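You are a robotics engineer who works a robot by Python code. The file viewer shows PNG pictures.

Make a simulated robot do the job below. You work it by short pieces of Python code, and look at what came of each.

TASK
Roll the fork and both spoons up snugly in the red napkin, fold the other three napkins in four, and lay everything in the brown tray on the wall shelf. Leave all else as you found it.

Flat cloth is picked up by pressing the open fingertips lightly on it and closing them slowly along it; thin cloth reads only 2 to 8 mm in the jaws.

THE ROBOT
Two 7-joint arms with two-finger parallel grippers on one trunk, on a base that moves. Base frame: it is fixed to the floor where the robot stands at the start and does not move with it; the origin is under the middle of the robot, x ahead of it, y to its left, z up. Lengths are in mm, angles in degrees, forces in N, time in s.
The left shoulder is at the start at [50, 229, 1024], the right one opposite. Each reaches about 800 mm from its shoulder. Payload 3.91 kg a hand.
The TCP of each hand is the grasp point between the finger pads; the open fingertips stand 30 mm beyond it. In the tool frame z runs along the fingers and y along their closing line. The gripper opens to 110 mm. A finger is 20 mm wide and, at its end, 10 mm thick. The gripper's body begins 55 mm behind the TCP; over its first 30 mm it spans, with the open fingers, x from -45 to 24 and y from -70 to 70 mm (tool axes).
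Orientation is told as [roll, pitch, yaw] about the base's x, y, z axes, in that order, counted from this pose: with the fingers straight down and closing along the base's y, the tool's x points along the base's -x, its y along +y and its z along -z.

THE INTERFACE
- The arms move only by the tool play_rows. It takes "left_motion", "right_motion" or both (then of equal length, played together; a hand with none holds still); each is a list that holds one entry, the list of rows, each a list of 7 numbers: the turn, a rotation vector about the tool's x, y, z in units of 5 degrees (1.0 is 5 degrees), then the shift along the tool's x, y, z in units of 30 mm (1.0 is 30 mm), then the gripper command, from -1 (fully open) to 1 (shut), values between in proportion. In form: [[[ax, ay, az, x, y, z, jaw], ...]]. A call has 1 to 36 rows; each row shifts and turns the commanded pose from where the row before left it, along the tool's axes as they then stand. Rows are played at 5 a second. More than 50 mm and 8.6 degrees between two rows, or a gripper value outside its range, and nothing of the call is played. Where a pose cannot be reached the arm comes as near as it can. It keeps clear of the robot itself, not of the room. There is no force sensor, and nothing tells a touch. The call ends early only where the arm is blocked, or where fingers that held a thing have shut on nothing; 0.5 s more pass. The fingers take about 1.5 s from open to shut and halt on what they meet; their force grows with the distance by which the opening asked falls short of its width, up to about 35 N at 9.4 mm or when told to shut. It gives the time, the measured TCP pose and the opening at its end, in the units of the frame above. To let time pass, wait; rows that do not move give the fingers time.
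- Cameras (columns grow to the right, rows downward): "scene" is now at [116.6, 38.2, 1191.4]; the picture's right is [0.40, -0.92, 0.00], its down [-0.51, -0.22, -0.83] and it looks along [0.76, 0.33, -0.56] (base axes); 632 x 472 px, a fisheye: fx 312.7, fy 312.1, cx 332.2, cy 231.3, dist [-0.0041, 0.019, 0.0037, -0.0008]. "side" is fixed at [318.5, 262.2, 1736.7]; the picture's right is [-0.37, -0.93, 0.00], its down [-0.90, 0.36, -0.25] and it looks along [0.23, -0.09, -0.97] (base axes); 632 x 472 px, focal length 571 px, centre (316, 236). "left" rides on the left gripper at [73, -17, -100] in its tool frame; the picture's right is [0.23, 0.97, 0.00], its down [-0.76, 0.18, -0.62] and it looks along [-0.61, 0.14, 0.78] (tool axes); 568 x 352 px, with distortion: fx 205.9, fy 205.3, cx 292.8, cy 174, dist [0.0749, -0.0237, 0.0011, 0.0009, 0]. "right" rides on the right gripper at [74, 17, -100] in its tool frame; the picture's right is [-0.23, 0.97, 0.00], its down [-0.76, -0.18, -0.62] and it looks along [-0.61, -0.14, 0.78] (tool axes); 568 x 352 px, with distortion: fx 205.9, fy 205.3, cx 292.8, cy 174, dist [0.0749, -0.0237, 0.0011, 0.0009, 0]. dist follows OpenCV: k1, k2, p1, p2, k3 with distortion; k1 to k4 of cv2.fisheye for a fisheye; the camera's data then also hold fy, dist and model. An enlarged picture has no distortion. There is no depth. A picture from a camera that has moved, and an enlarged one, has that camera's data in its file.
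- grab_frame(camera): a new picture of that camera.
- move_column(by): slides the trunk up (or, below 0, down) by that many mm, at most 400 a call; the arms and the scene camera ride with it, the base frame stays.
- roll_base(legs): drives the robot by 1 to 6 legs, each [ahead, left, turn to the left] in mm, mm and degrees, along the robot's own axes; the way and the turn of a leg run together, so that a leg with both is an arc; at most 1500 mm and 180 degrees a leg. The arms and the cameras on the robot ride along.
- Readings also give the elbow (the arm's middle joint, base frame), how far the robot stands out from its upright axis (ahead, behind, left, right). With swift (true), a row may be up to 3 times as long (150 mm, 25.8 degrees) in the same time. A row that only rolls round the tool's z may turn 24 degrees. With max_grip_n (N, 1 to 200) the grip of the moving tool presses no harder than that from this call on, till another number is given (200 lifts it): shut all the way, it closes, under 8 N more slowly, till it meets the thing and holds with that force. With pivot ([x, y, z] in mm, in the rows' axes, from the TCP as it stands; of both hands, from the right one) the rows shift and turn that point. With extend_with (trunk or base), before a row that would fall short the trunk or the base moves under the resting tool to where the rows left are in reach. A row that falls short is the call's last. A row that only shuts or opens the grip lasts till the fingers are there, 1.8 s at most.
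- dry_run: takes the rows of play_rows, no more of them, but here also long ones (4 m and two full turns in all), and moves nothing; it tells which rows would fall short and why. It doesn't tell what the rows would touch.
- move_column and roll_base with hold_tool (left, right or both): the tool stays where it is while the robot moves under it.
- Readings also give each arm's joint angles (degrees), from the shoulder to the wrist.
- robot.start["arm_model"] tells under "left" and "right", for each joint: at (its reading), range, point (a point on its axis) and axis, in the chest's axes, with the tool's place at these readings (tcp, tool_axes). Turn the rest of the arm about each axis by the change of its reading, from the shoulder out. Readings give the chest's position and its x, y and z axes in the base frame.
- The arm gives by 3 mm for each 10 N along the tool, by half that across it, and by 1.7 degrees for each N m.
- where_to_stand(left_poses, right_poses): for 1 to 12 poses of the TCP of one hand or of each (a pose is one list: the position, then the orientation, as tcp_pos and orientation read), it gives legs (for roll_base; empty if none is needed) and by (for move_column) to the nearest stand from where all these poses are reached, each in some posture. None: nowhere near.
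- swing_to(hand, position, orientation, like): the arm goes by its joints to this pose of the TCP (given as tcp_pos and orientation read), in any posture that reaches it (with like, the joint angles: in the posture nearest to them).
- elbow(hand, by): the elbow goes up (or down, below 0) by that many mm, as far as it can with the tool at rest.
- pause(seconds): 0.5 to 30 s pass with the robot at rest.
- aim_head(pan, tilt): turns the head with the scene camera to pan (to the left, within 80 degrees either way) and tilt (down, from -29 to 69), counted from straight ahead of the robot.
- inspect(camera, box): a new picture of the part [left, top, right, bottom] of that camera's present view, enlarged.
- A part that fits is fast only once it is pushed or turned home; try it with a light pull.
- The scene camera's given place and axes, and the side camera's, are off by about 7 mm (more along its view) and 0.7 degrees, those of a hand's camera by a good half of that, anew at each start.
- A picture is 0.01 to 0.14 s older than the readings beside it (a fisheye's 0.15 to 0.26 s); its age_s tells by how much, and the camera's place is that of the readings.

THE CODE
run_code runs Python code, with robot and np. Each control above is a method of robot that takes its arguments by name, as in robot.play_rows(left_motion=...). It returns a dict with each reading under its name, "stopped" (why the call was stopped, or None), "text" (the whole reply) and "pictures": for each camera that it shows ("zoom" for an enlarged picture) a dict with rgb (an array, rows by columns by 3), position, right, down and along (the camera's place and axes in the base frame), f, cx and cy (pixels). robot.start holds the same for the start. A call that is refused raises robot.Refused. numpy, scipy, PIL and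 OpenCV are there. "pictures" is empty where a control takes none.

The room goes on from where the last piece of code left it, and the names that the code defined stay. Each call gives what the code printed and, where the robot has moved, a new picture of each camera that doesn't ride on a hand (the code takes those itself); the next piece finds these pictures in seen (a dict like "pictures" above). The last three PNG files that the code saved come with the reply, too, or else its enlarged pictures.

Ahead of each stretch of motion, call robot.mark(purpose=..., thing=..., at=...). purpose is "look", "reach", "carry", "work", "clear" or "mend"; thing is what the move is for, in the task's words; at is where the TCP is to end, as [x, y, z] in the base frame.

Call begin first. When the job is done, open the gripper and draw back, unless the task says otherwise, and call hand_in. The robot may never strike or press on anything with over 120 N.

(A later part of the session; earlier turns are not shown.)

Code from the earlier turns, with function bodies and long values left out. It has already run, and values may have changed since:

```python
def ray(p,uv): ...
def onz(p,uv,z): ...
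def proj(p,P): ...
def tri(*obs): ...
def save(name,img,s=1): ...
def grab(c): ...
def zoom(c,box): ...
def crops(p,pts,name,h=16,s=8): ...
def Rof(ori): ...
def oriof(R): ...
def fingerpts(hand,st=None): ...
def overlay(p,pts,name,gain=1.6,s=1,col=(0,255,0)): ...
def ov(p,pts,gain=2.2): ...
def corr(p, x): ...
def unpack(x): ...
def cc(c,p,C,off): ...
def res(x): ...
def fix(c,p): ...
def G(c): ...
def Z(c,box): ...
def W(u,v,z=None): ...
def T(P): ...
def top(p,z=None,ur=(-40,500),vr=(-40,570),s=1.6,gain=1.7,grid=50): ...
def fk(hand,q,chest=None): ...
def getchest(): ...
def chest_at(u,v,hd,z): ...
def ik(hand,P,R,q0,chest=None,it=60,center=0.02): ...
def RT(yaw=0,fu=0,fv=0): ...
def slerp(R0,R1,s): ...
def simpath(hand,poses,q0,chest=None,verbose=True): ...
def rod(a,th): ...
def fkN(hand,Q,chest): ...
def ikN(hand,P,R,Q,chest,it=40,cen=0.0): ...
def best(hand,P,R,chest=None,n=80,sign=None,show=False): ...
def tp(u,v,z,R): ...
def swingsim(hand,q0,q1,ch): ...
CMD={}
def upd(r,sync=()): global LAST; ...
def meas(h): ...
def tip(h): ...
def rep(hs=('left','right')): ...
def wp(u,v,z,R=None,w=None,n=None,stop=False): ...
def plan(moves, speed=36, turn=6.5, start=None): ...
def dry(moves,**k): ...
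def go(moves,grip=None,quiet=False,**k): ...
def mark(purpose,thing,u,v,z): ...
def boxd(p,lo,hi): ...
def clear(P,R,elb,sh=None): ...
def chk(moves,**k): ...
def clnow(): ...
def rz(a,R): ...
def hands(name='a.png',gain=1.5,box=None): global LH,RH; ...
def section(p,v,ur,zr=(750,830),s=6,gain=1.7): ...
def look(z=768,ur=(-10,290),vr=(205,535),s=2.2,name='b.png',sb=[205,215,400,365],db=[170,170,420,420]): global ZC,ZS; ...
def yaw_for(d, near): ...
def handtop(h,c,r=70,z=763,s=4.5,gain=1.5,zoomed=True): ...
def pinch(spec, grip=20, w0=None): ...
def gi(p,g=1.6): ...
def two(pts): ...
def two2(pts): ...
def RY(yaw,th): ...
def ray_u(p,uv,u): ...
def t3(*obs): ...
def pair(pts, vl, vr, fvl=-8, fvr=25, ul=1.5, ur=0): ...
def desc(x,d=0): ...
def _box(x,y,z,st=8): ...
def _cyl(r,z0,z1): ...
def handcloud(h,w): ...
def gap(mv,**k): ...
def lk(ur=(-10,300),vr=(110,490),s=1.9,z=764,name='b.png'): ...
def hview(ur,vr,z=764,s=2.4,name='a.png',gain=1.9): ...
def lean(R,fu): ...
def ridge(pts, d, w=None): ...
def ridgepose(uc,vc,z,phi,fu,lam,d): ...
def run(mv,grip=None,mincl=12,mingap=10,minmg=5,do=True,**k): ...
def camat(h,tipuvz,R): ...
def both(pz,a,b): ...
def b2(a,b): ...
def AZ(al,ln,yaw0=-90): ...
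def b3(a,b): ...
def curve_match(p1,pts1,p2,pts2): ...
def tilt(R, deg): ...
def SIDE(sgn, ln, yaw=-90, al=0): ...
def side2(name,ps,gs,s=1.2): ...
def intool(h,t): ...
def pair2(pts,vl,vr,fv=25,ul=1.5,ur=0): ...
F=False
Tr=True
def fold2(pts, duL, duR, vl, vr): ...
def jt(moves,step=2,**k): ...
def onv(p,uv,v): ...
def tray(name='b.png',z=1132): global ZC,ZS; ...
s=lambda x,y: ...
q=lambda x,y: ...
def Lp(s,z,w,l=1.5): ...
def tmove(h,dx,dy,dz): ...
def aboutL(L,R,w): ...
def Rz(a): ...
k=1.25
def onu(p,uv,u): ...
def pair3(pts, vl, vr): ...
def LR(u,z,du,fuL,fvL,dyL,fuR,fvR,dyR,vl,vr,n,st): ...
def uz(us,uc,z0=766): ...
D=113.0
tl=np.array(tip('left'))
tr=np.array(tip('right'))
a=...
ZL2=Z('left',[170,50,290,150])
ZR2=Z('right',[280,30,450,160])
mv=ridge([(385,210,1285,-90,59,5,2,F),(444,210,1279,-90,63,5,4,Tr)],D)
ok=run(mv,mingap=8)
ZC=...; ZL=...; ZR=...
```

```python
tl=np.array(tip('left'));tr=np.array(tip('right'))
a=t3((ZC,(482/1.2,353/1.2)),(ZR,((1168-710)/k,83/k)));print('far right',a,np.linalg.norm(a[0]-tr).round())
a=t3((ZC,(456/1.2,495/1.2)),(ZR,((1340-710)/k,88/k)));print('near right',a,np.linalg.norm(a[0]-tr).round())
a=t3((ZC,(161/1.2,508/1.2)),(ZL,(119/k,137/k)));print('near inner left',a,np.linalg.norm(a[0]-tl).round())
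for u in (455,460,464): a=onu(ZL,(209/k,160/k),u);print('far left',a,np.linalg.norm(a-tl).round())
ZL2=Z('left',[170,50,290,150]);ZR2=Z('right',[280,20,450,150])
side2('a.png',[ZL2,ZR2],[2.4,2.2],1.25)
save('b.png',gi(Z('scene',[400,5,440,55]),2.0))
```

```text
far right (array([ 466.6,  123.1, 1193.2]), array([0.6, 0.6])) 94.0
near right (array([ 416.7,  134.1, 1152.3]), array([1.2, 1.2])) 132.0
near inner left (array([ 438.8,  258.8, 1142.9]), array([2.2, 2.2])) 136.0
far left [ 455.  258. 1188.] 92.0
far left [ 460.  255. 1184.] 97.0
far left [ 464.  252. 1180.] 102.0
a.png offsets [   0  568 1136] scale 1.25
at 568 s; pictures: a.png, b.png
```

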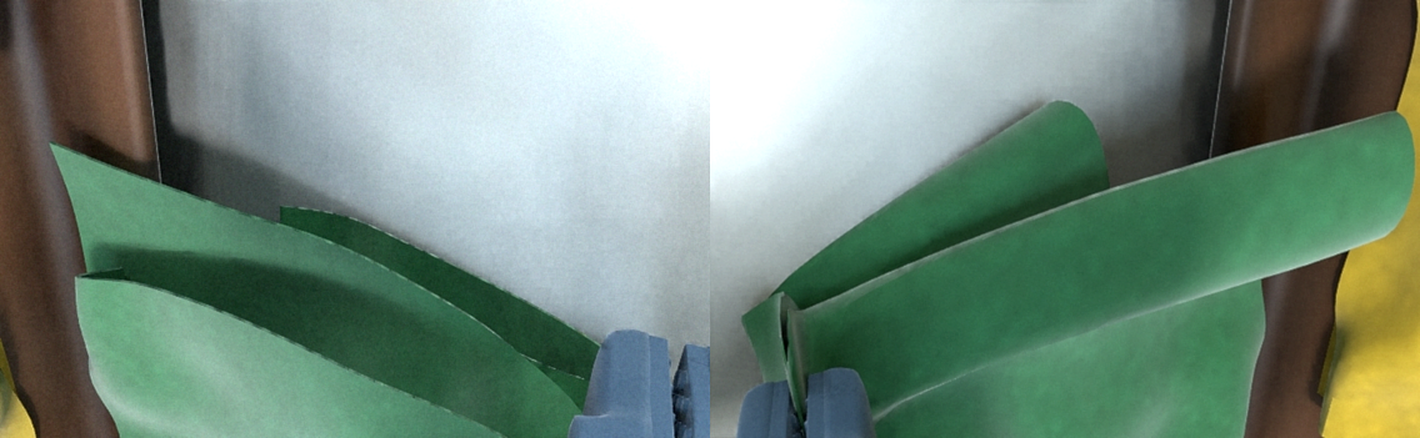

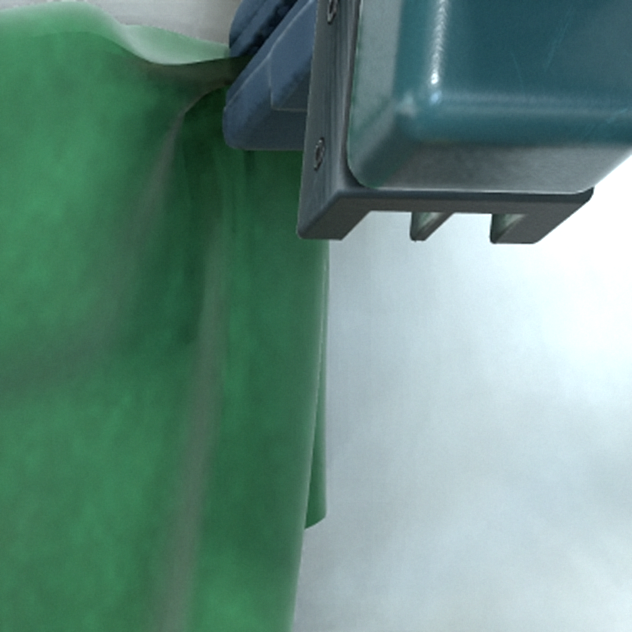

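```python
mark('carry','green napkin',324,154,1165)
mv=ridge([(440,210,1265,-90,63,5,2,F),(424,210,1250,-90,61,5,2,F),(394,210,1226,-90,55,5,2,F),(358,210,1194,-90,46,5,3,F),(323,210,1165,-90,37,5,3,Tr)],D)
ok=run(mv,mingap=8,mincl=5)
if ok:
    ZL=Z('left',[130,0,470,260]);ZR=Z('right',[130,0,470,260])
    side2('a.png',[ZL,ZR],[1.8,1.6],1.25)
    ZC=Z('scene',[330,30,470,140]);ZS=Z('side',[180,0,430,150])
    side2('b.png',[ZC,ZS],[1.8,1.5],1)
```

```text
hand gap [35, 35, 35, 35, 35, 35, 35, 35, 35, 35, 35, 35]
left min shelf clearance 31 at row 11 of 12 end 31 margin 22 err 0.0 q [105.   7. -87.  73.  72. -79. -24.] elb [  59.  551. 1288.]
right min shelf clearance 31 at row 11 of 12 end 31 margin 28 err 0.0 q [ 101.   37.  -80.   91. -108.   80.  144.] elb [  17.  -95. 1256.]
12 rows; every row is in reach
left tip [ 324.1  267.1 1165.5] meas-cmd [1.2 0.5 1.2] dR 0.3 w 1.4 q [106.   7. -88.  72.  72. -79. -24.] elb [  58.  551. 1293.]
right tip [ 322.8  153.9 1165.7] meas-cmd [-1.2  0.3  0.7] dR 0.3 w 2.0 q [ 100.   37.  -80.   92. -108.   80.  143.] elb [  17.  -96. 1256.]
t 570.5 stopped None chest [-288.7  303.  1205.9]
a.png offsets [   0  568 1136] scale 1.25
b.png offsets [   0  632 1264] scale 1
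at 570 s; pictures: scene, side, a.png, b.png
```

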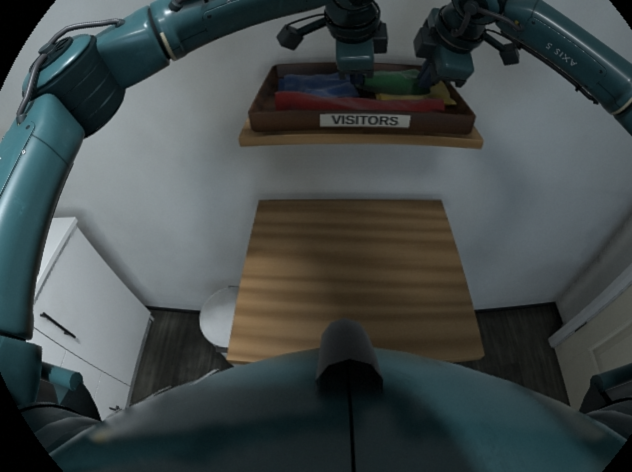

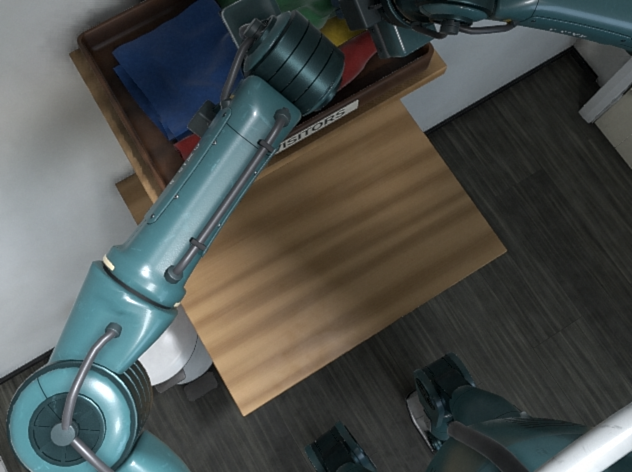

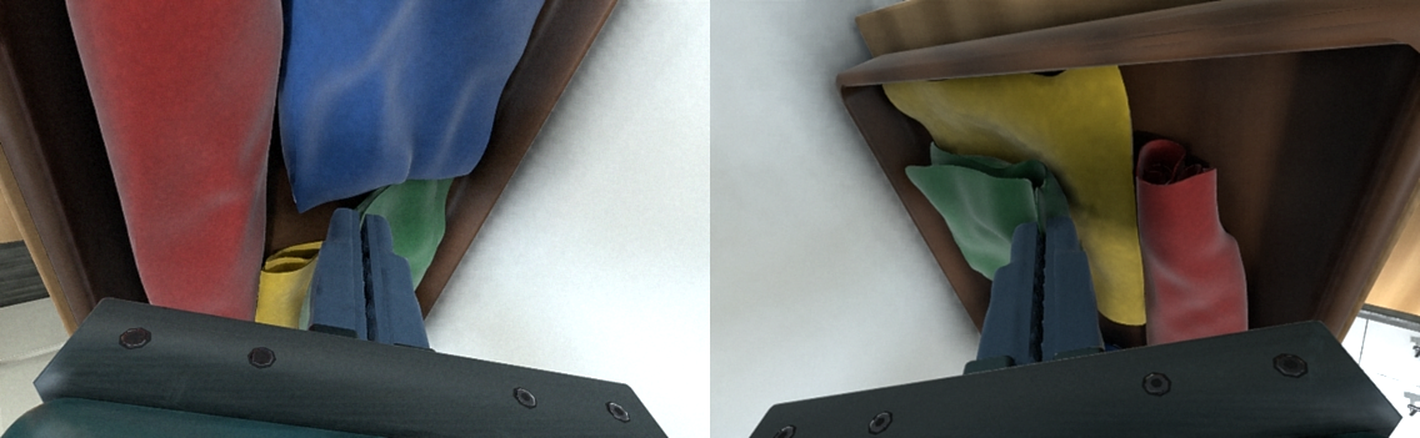

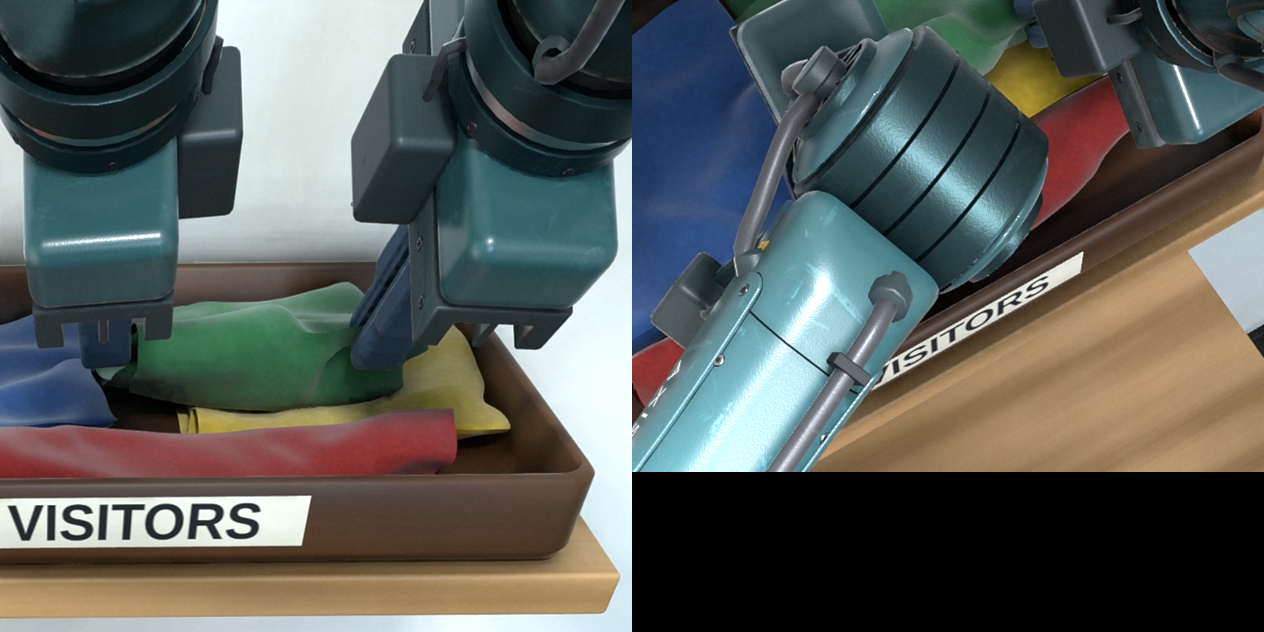

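```python
mark('carry','green napkin',309,154,1152)
mv=ridge([(308,210,1152,-90,25,5,3,Tr)],D)
ok=run(mv,mingap=8,mincl=5)
if ok:
    ZL=Z('left',[200,80,420,260]);ZR=Z('right',[140,60,360,240])
    side2('a.png',[ZL,ZR],[2.2,2.2],1.25)
    ZC=Z('scene',[330,30,470,140]);ZS=Z('side',[180,0,430,150])
    side2('b.png',[ZC,ZS],[1.8,1.5],1)
```

```text
hand gap [35, 35, 35]
left min shelf clearance 34 at row 0 of 3 end 39 margin 27 err 0.0 q [105.   4. -86.  65.  82. -85. -30.] elb [  60.  536. 1288.]
right min shelf clearance 34 at row 0 of 3 end 39 margin 28 err 0.0 q [101.  34. -80.  84. -99.  87. 139.] elb [  26.  -80. 1261.]
3 rows; every row is in reach
left tip [ 308.9  267.  1152.2] meas-cmd [0.9 0.3 0.9] dR 0.3 w 1.4 q [105.   4. -85.  64.  81. -85. -31.] elb [  60.  534. 1287.]
right tip [ 308.   153.9 1153.4] meas-cmd [-0.9  0.2  1.4] dR 0.3 w 2.0 q [101.  34. -79.  84. -99.  88. 139.] elb [  26.  -80. 1259.]
t 571.6 stopped None chest [-288.6  303.1 1205.9]
a.png offsets [   0  568 1136] scale 1.25
b.png offsets [   0  632 1264] scale 1
at 572 s; pictures: scene, side, a.png, b.png
```

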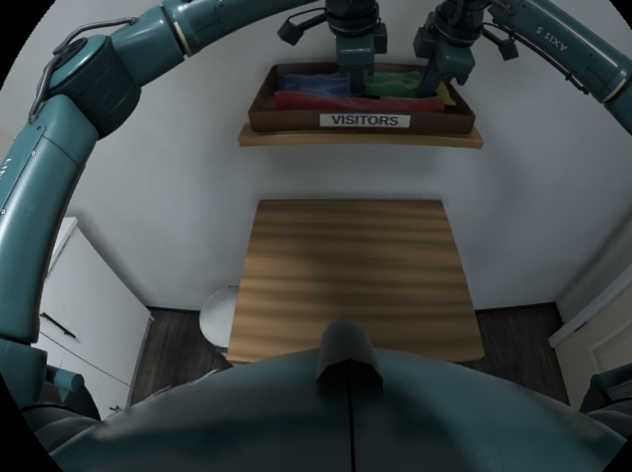

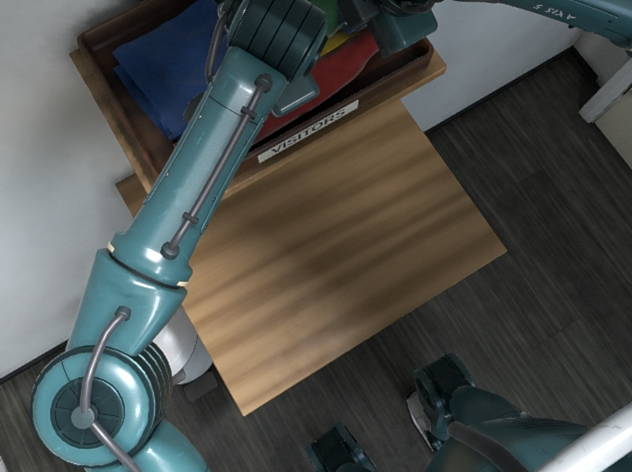

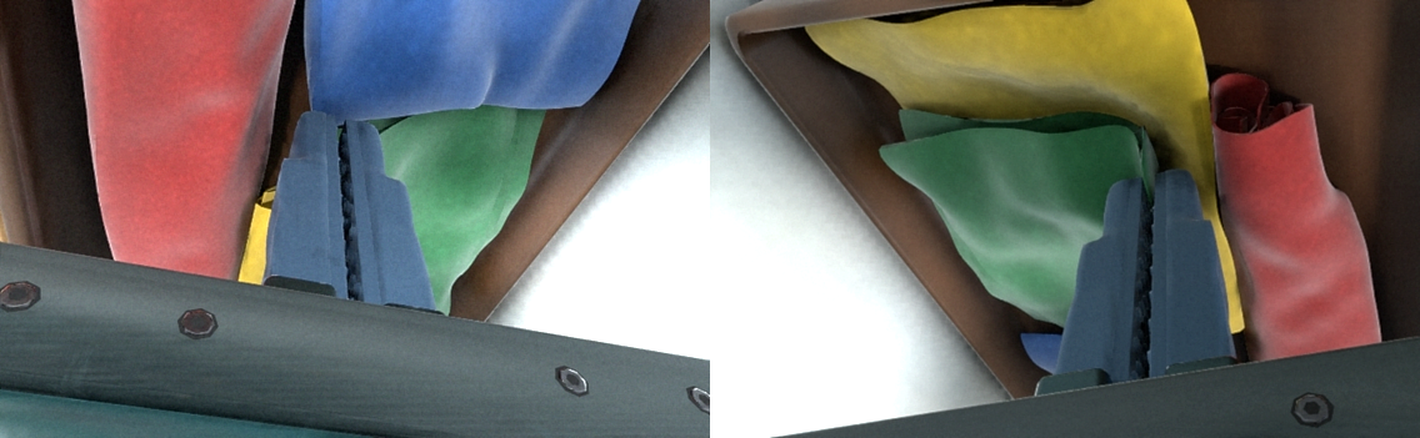

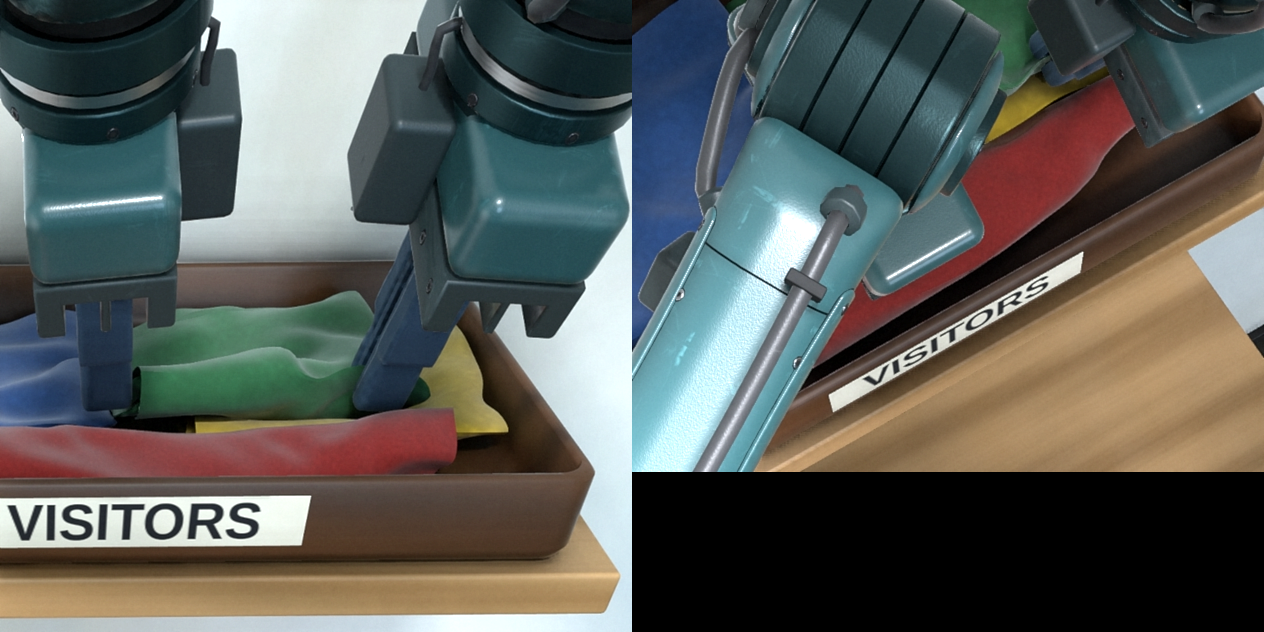

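```python
mark('clear','green napkin',285,95,1225)
RL=CMD['left'][1];RR=CMD['right'][1]
mv={'left':[wp(309,266.8,1152,RL,14,2,True),wp(303,275,1178,RL,17,2),wp(262,420,1235,lean(RY(-90,-14),30),24,6,True)],
    'right':[wp(310,153.3,1153,RR,14,2,True),wp(304,146,1178,RR,17,2),wp(280,100,1230,lean(RY(-270,-14),30),24,6,True)]}
ok=run(mv,mingap=8,mincl=5)
if ok:
    ZL=Z('left',[130,0,470,260]);ZR=Z('right',[130,0,470,260])
    side2('a.png',[ZL,ZR],[1.8,1.8],1.25)
    ZC=Z('scene',[335,35,465,135]);ZS=Z('side',[180,0,430,150])
    side2('b.png',[ZC,ZS],[1.8,1.6],1.1)
```

```text
hand gap [35, 36, 41, 51, 75, 118, 170, 220, 258, 273]
left min shelf clearance 39 at row 0 of 10 end 123 margin 27 err 0.0 q [109.  36. -76.  92.  90. -86. -36.] elb [   5.  702. 1294.]
right min shelf clearance 40 at row 0 of 10 end 113 margin 25 err 0.0 q [105.  46. -73.  89. -90.  87. 132.] elb [ -18. -135. 1271.]
10 rows; every row is in reach
left tip [ 262.9  420.2 1236.9] meas-cmd [0.9 0.  2. ] dR 0.4 w 24.1 q [108.  36. -74.  91.  88. -88. -36.] elb [   9.  698. 1290.]
right tip [ 279.1  100.7 1230.8] meas-cmd [-0.9  0.5  0.8] dR 0.3 w 24.6 q [104.  46. -71.  90. -91.  88. 132.] elb [ -16. -135. 1266.]
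t 579.2 stopped None chest [-288.5  303.1 1204.8]
a.png offsets [   0  568 1136] scale 1.25
b.png offsets [   0  632 1264] scale 1.1
at 579 s; pictures: scene, side, a.png, b.png
```

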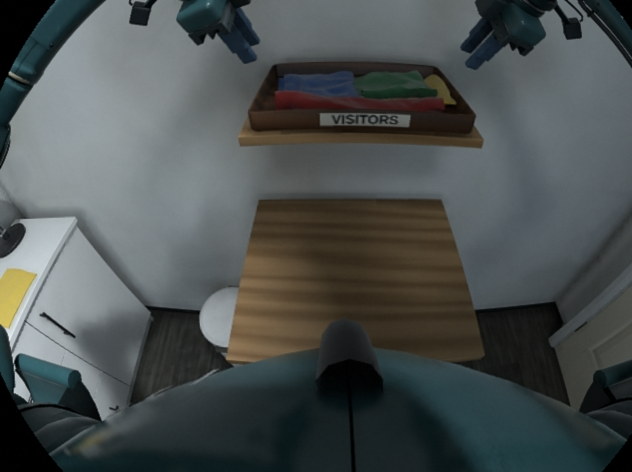

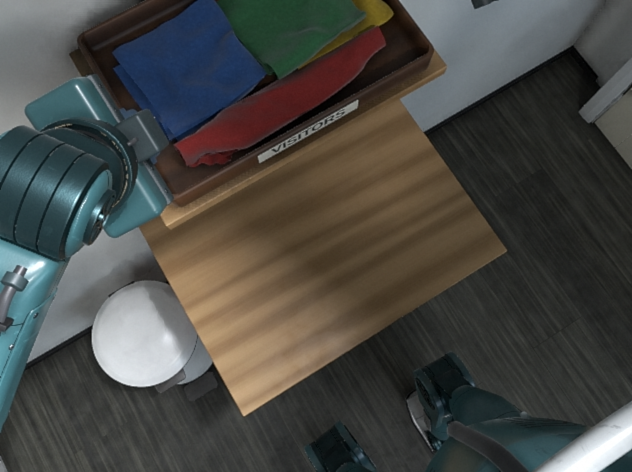

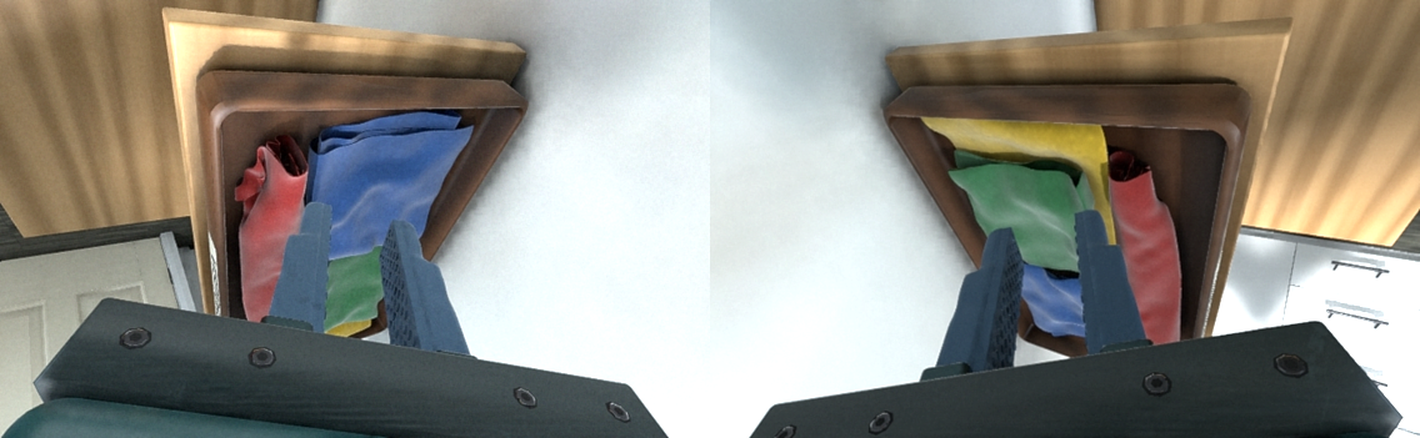

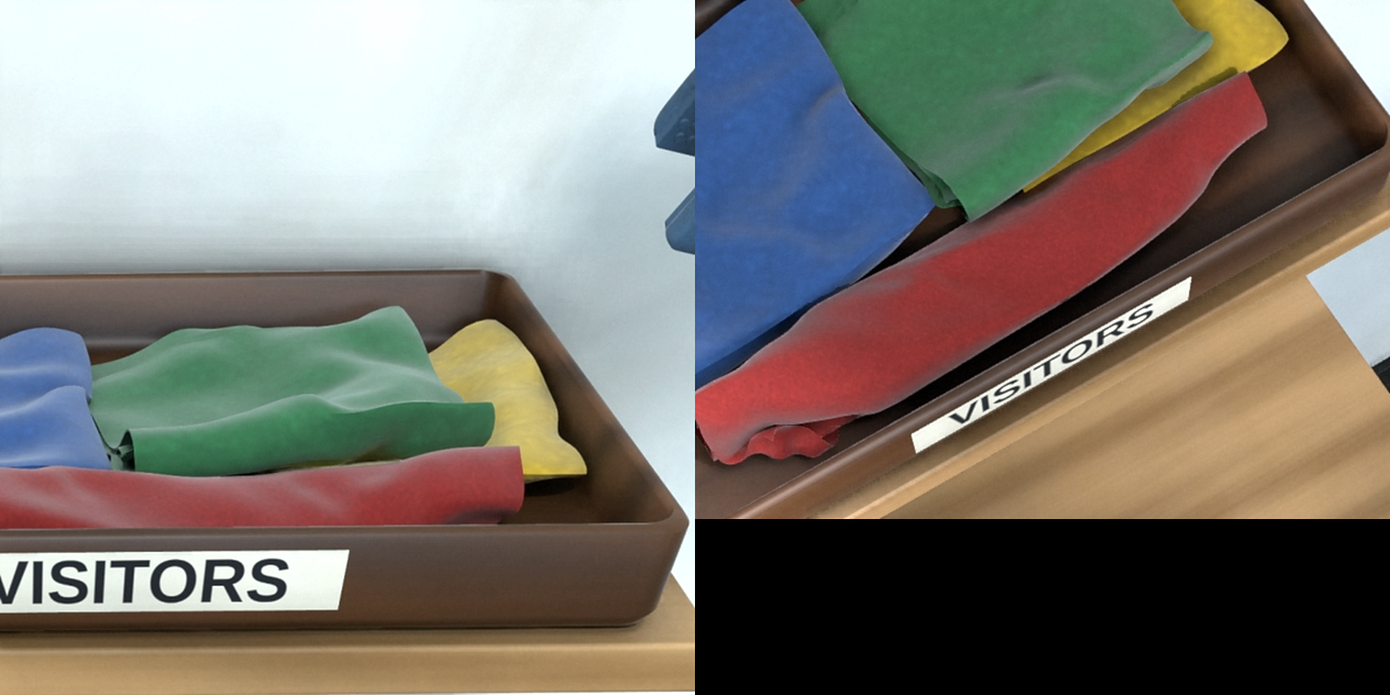

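```python
ZR=Z('right',[230,70,400,220]);ZL=Z('left',[180,70,400,230])
side2('a.png',[ZL,ZR],[2.0,2.2],1.3)
ZC=Z('scene',[345,55,450,115]);ZS=Z('side',[200,0,400,110])
side2('b.png',[ZC,ZS],[1.9,1.6],1.15)
ZS2=Z('side',[70,0,450,230])
save('c.png',top(ZS2,z=1140,ur=(215,470),vr=(80,445),s=3.2,gain=1.6,grid=20))
```

```text
a.png offsets [   0  568 1136] scale 1.3
b.png offsets [   0  632 1264] scale 1.15
at 579 s; pictures: a.png, b.png, c.png
```

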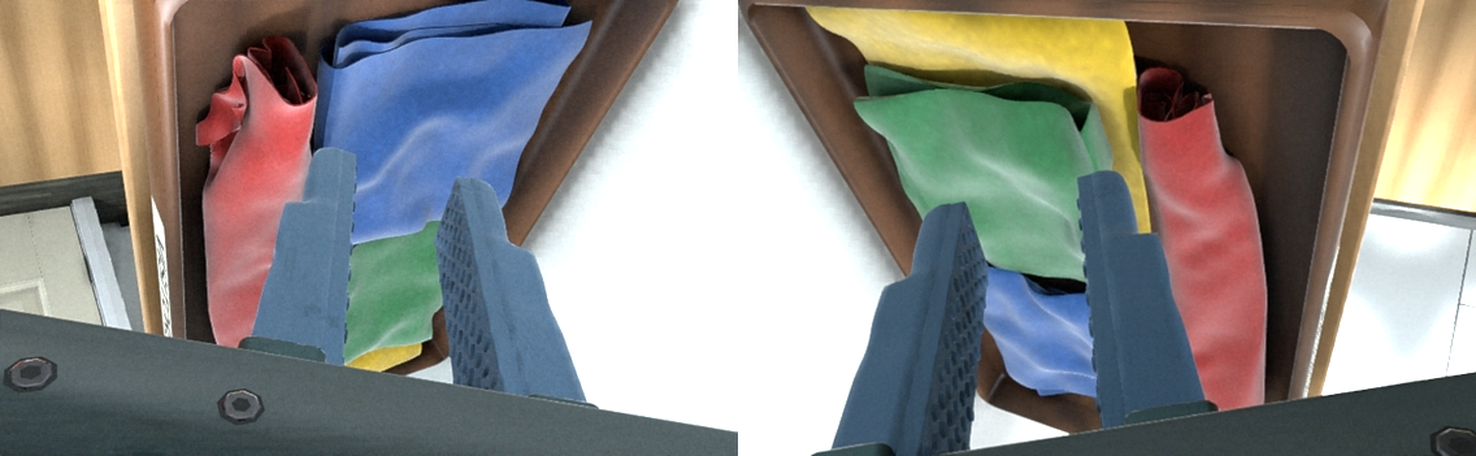

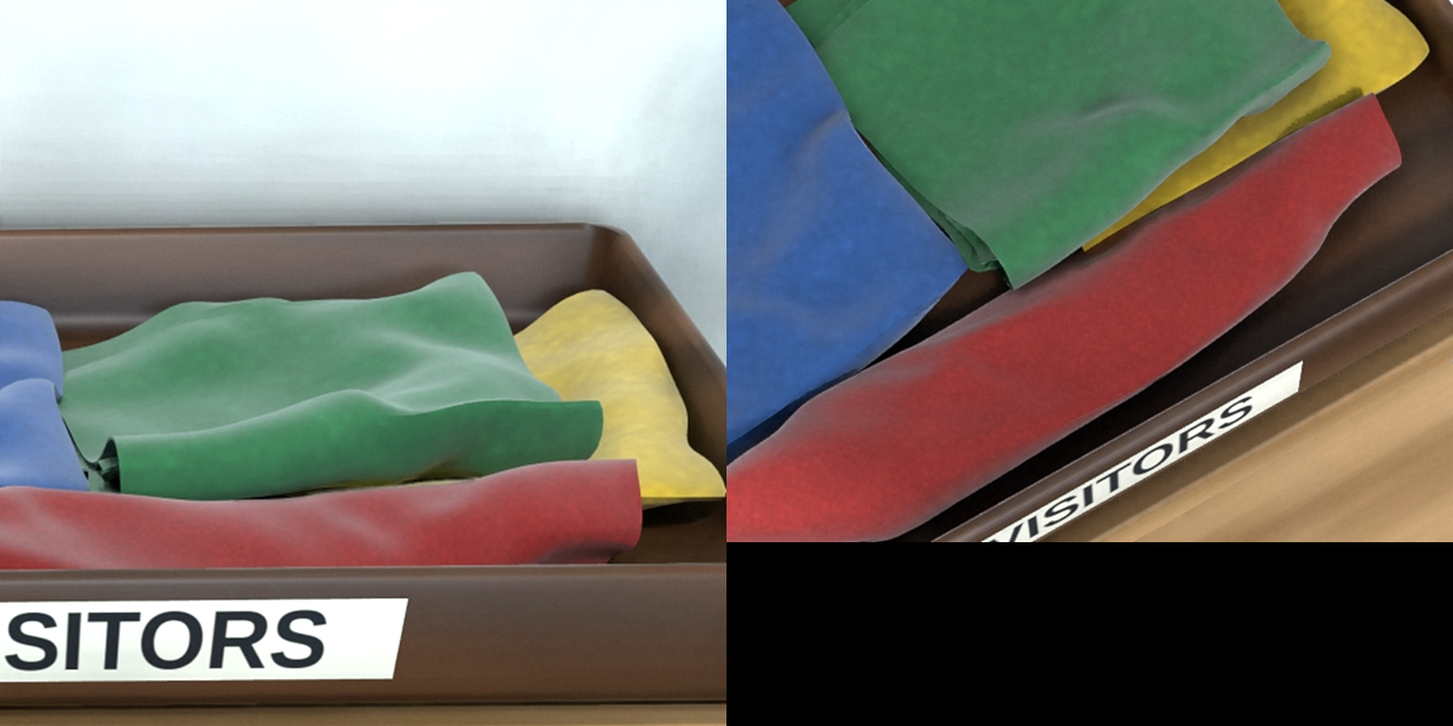

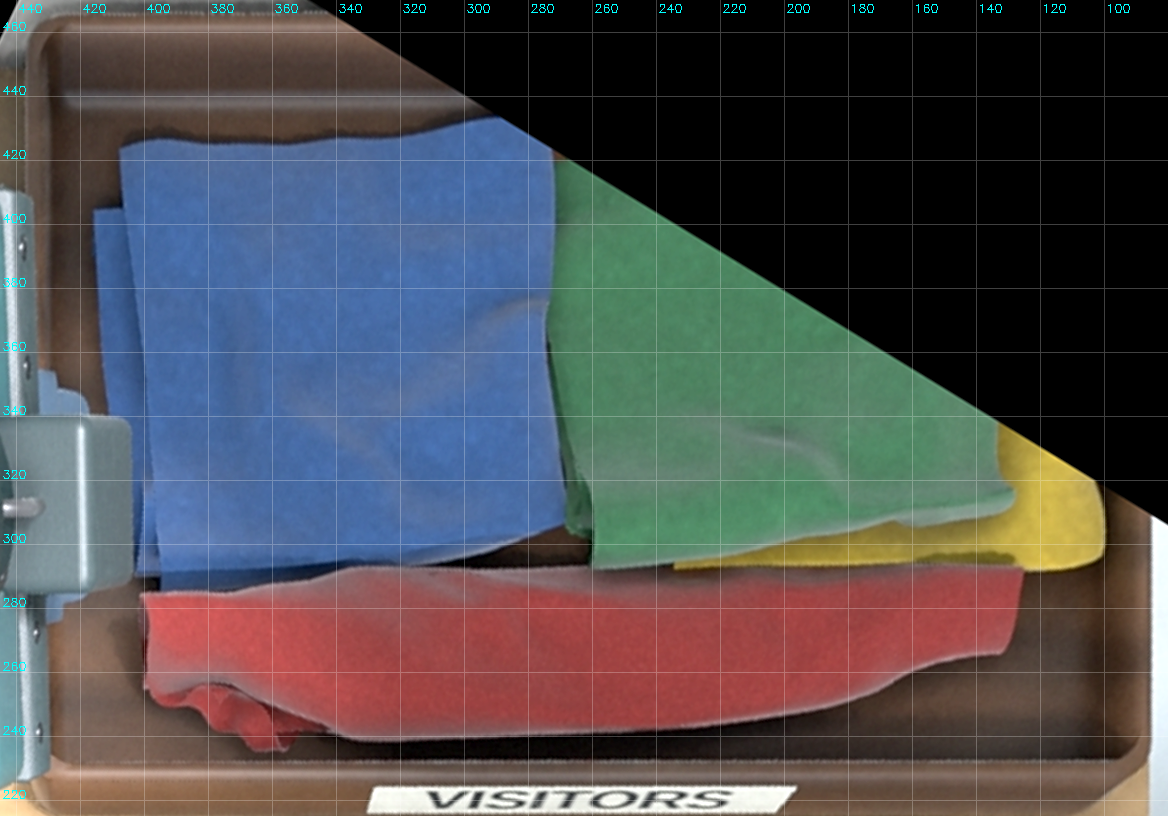

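```python
m=1.15;n_=1.3
print('fold right end',t3((ZC,(600/m,402/m)),(ZS,(1328/m-632,43/m)),(ZR,(1093/n_-568,101/n_))))
print('bump',t3((ZC,(357/m,391/m)),(ZS,(1130/m-632,101/m))))
print('fold left top',t3((ZC,(114/m,438/m)),(ZS,(1000/m-632,262/m))))
print('far right top',t3((ZC,(478/m,275/m)),(ZR,(856/n_-568,101/n_))))
print('far right low ray',[onv(ZR,(865/n_-568,66/n_),v).tolist() for v in (128,134,140)])
print('roll right end',t3((ZC,(636/m,460/m)),(ZS,(1375/m-632,95/m))))
ZRz=Z('right',[235,85,345,165]);save('a.png',gi(ZRz,2.4),2)
ZLz=Z('left',[200,80,280,150]);save('b.png',gi(ZLz,2.4),2)
ZRz2=Z('right',[315,85,385,145]);save('c.png',gi(ZRz2,2.8),2)
```

```text
fold right end (array([ 307.1,  132.7, 1152.6]), array([6.1, 1.7, 7.5]))
bump (array([ 321.8,  197.8, 1155.7]), array([1.6, 1.6]))
fold left top (array([ 294.4,  262.7, 1155.8]), array([0.3, 0.3]))
far right top (array([ 420.1,  142.9, 1149.6]), array([1.4, 1.4]))
far right low ray [[410.2, 128.0, 1142.8], [419.4, 134.0, 1135.1], [428.7, 140.0, 1127.3]]
roll right end (array([ 284.6,  131.3, 1153.3]), array([0.1, 0.1]))
at 579 s; pictures: a.png, b.png, c.png
```

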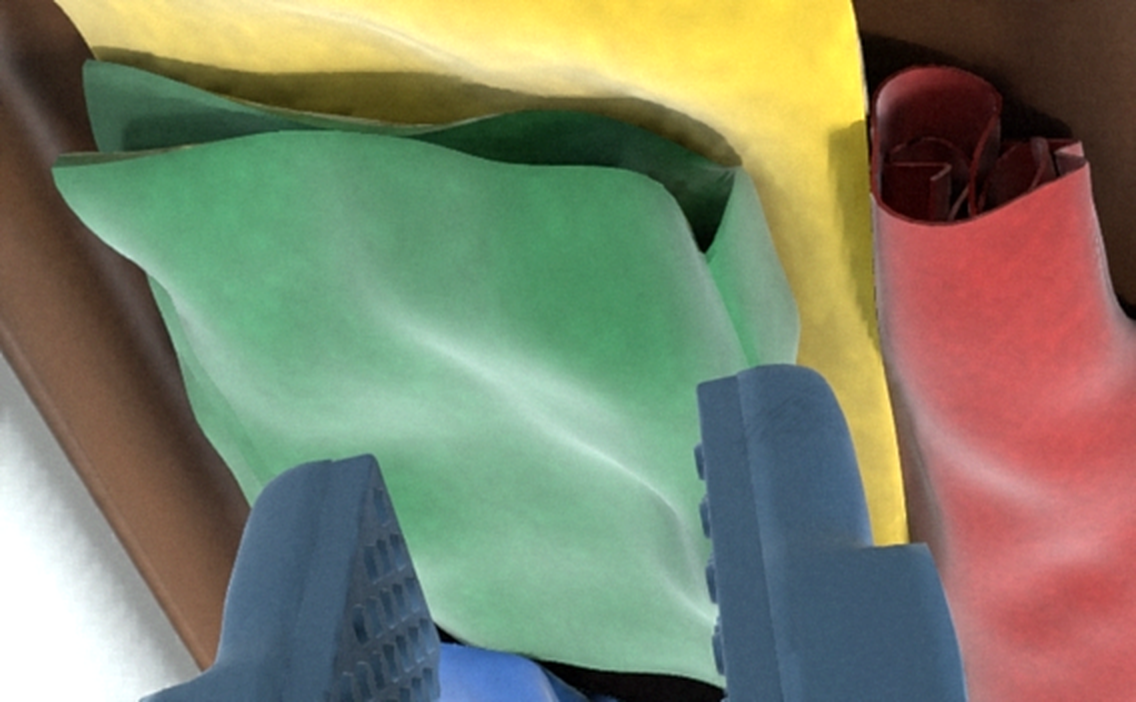

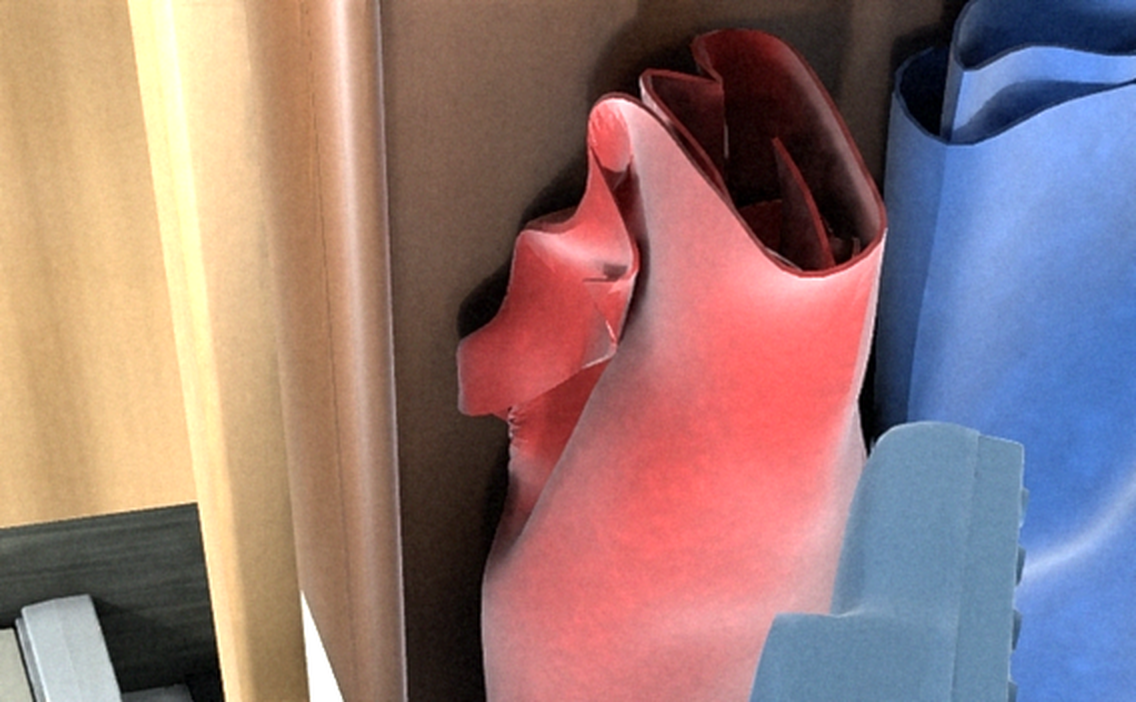

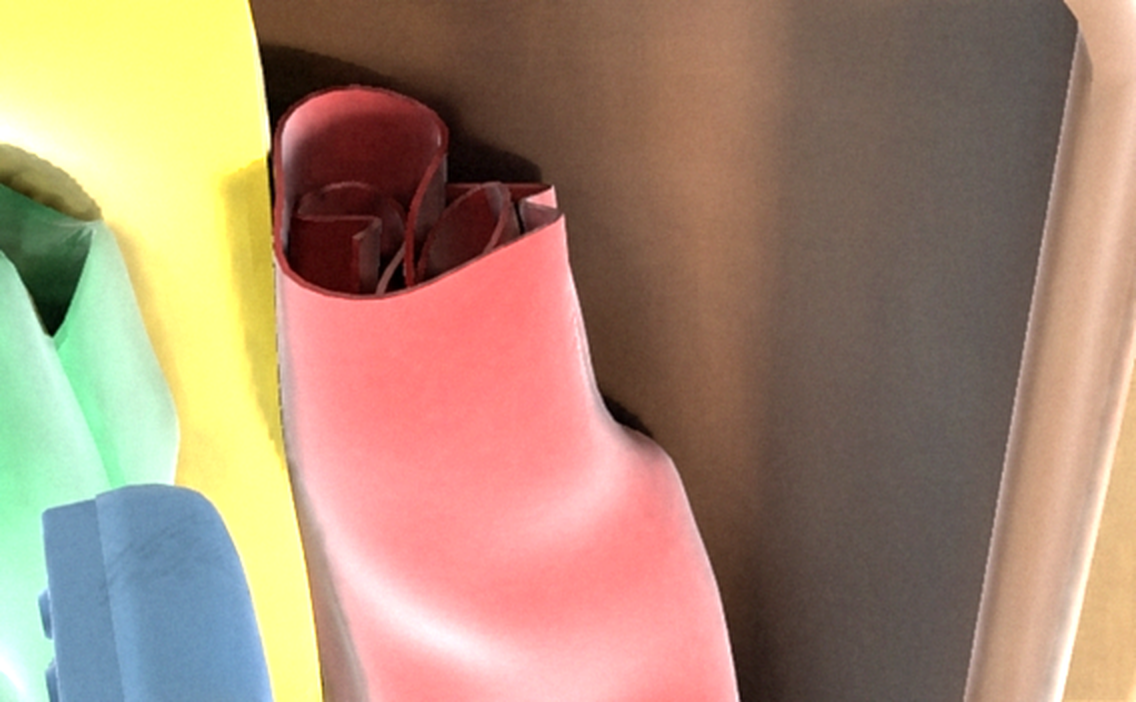

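```python
mark('work','green napkin',315,226,1142)
Rp=tilt(lean(RT(0),22),6)
print(T(W(315,226,1142)+30*Rp[:,1]),T(W(315,226,1142)-30*Rp[:,1]))
mv={'left':[wp(288,290,1205,lean(RT(-28),24),46,8),wp(301,228,1172,Rp,50,4),wp(307,226,1156,Rp,50,2),wp(315,226,1142,Rp,50,3,True),wp(312,228,1175,Rp,50,3),wp(275,300,1225,Rp,70,3,True)]}
ok=run(mv,mingap=15,mincl=5,turn=8,do=False)
```

```text
[ 316.2  255.8 1139.1] [ 313.8  196.2 1144.9]
hand gap [259, 242, 224, 205, 180, 154, 131, 110, 92, 80, 68, 60, 54, 50, 51, 54, 56, 56, 56, 56, 54, 51, 67, 99, 116]
left min shelf clearance 48 at row 18 of 25 end 131 margin 17 err 0.0 q [112.   9. -81.  67.  89. -93.  58.] elb [  47.  564. 1323.]
25 rows; every row is in reach
at 579 s; pictures: scene, side
```

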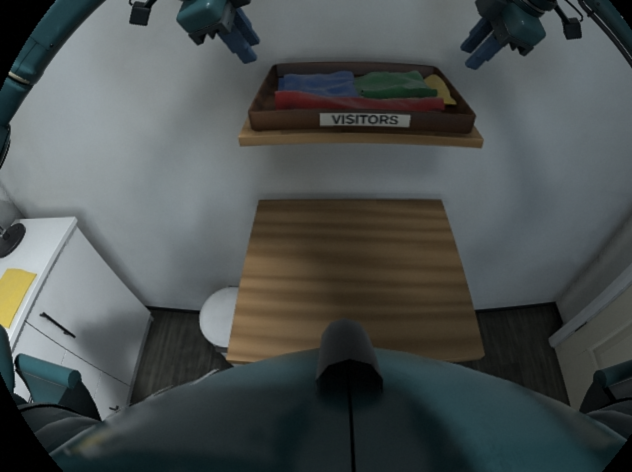

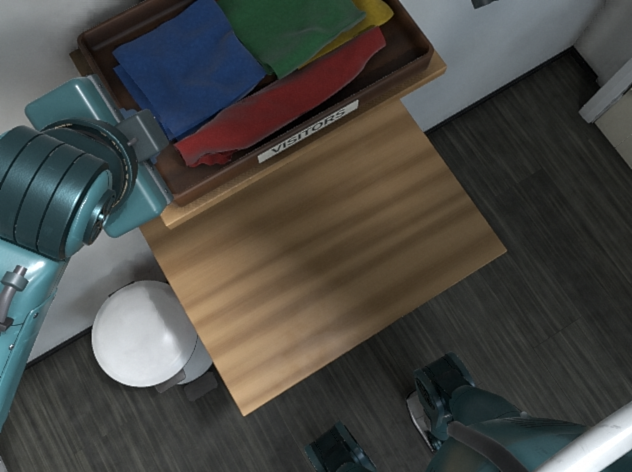

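```python
mv['left'][-1]=wp(245,400,1240,lean(RT(-25),24),80,6,True)
ok=run(mv,mingap=15,mincl=5,turn=8)
if ok:
    ZC=Z('scene',[345,55,450,115]);ZS=Z('side',[200,0,400,110])
    side2('b.png',[ZC,ZS],[1.9,1.6],1.15)
    ZRz=Z('right',[235,85,345,165]);save('a.png',gi(ZRz,2.4),2)
    LH=G('left');save('c.png',gi(LH,1.5),2)
```

```text
hand gap [259, 242, 224, 205, 180, 154, 131, 110, 92, 80, 68, 60, 54, 50, 51, 54, 56, 56, 56, 56, 54, 51, 62, 88, 122, 160, 190, 202]
left min shelf clearance 48 at row 18 of 28 end 146 margin 17 err 0.0 q [116.  25. -82.  84.  91. -98.  35.] elb [  20.  646. 1332.]
28 rows; every row is in reach
left tip [ 246.4  400.5 1242.3] meas-cmd [1.5 0.3 2.3] dR 0.3 w 80.0 q [ 113.   24.  -78.   84.   88. -101.   34.] elb [  27.  643. 1323.]
t 585.3 stopped None chest [-288.7  302.9 1205.8]
b.png offsets [   0  632 1264] scale 1.15
at 585 s; pictures: scene, side, b.png, a.png, c.png
```

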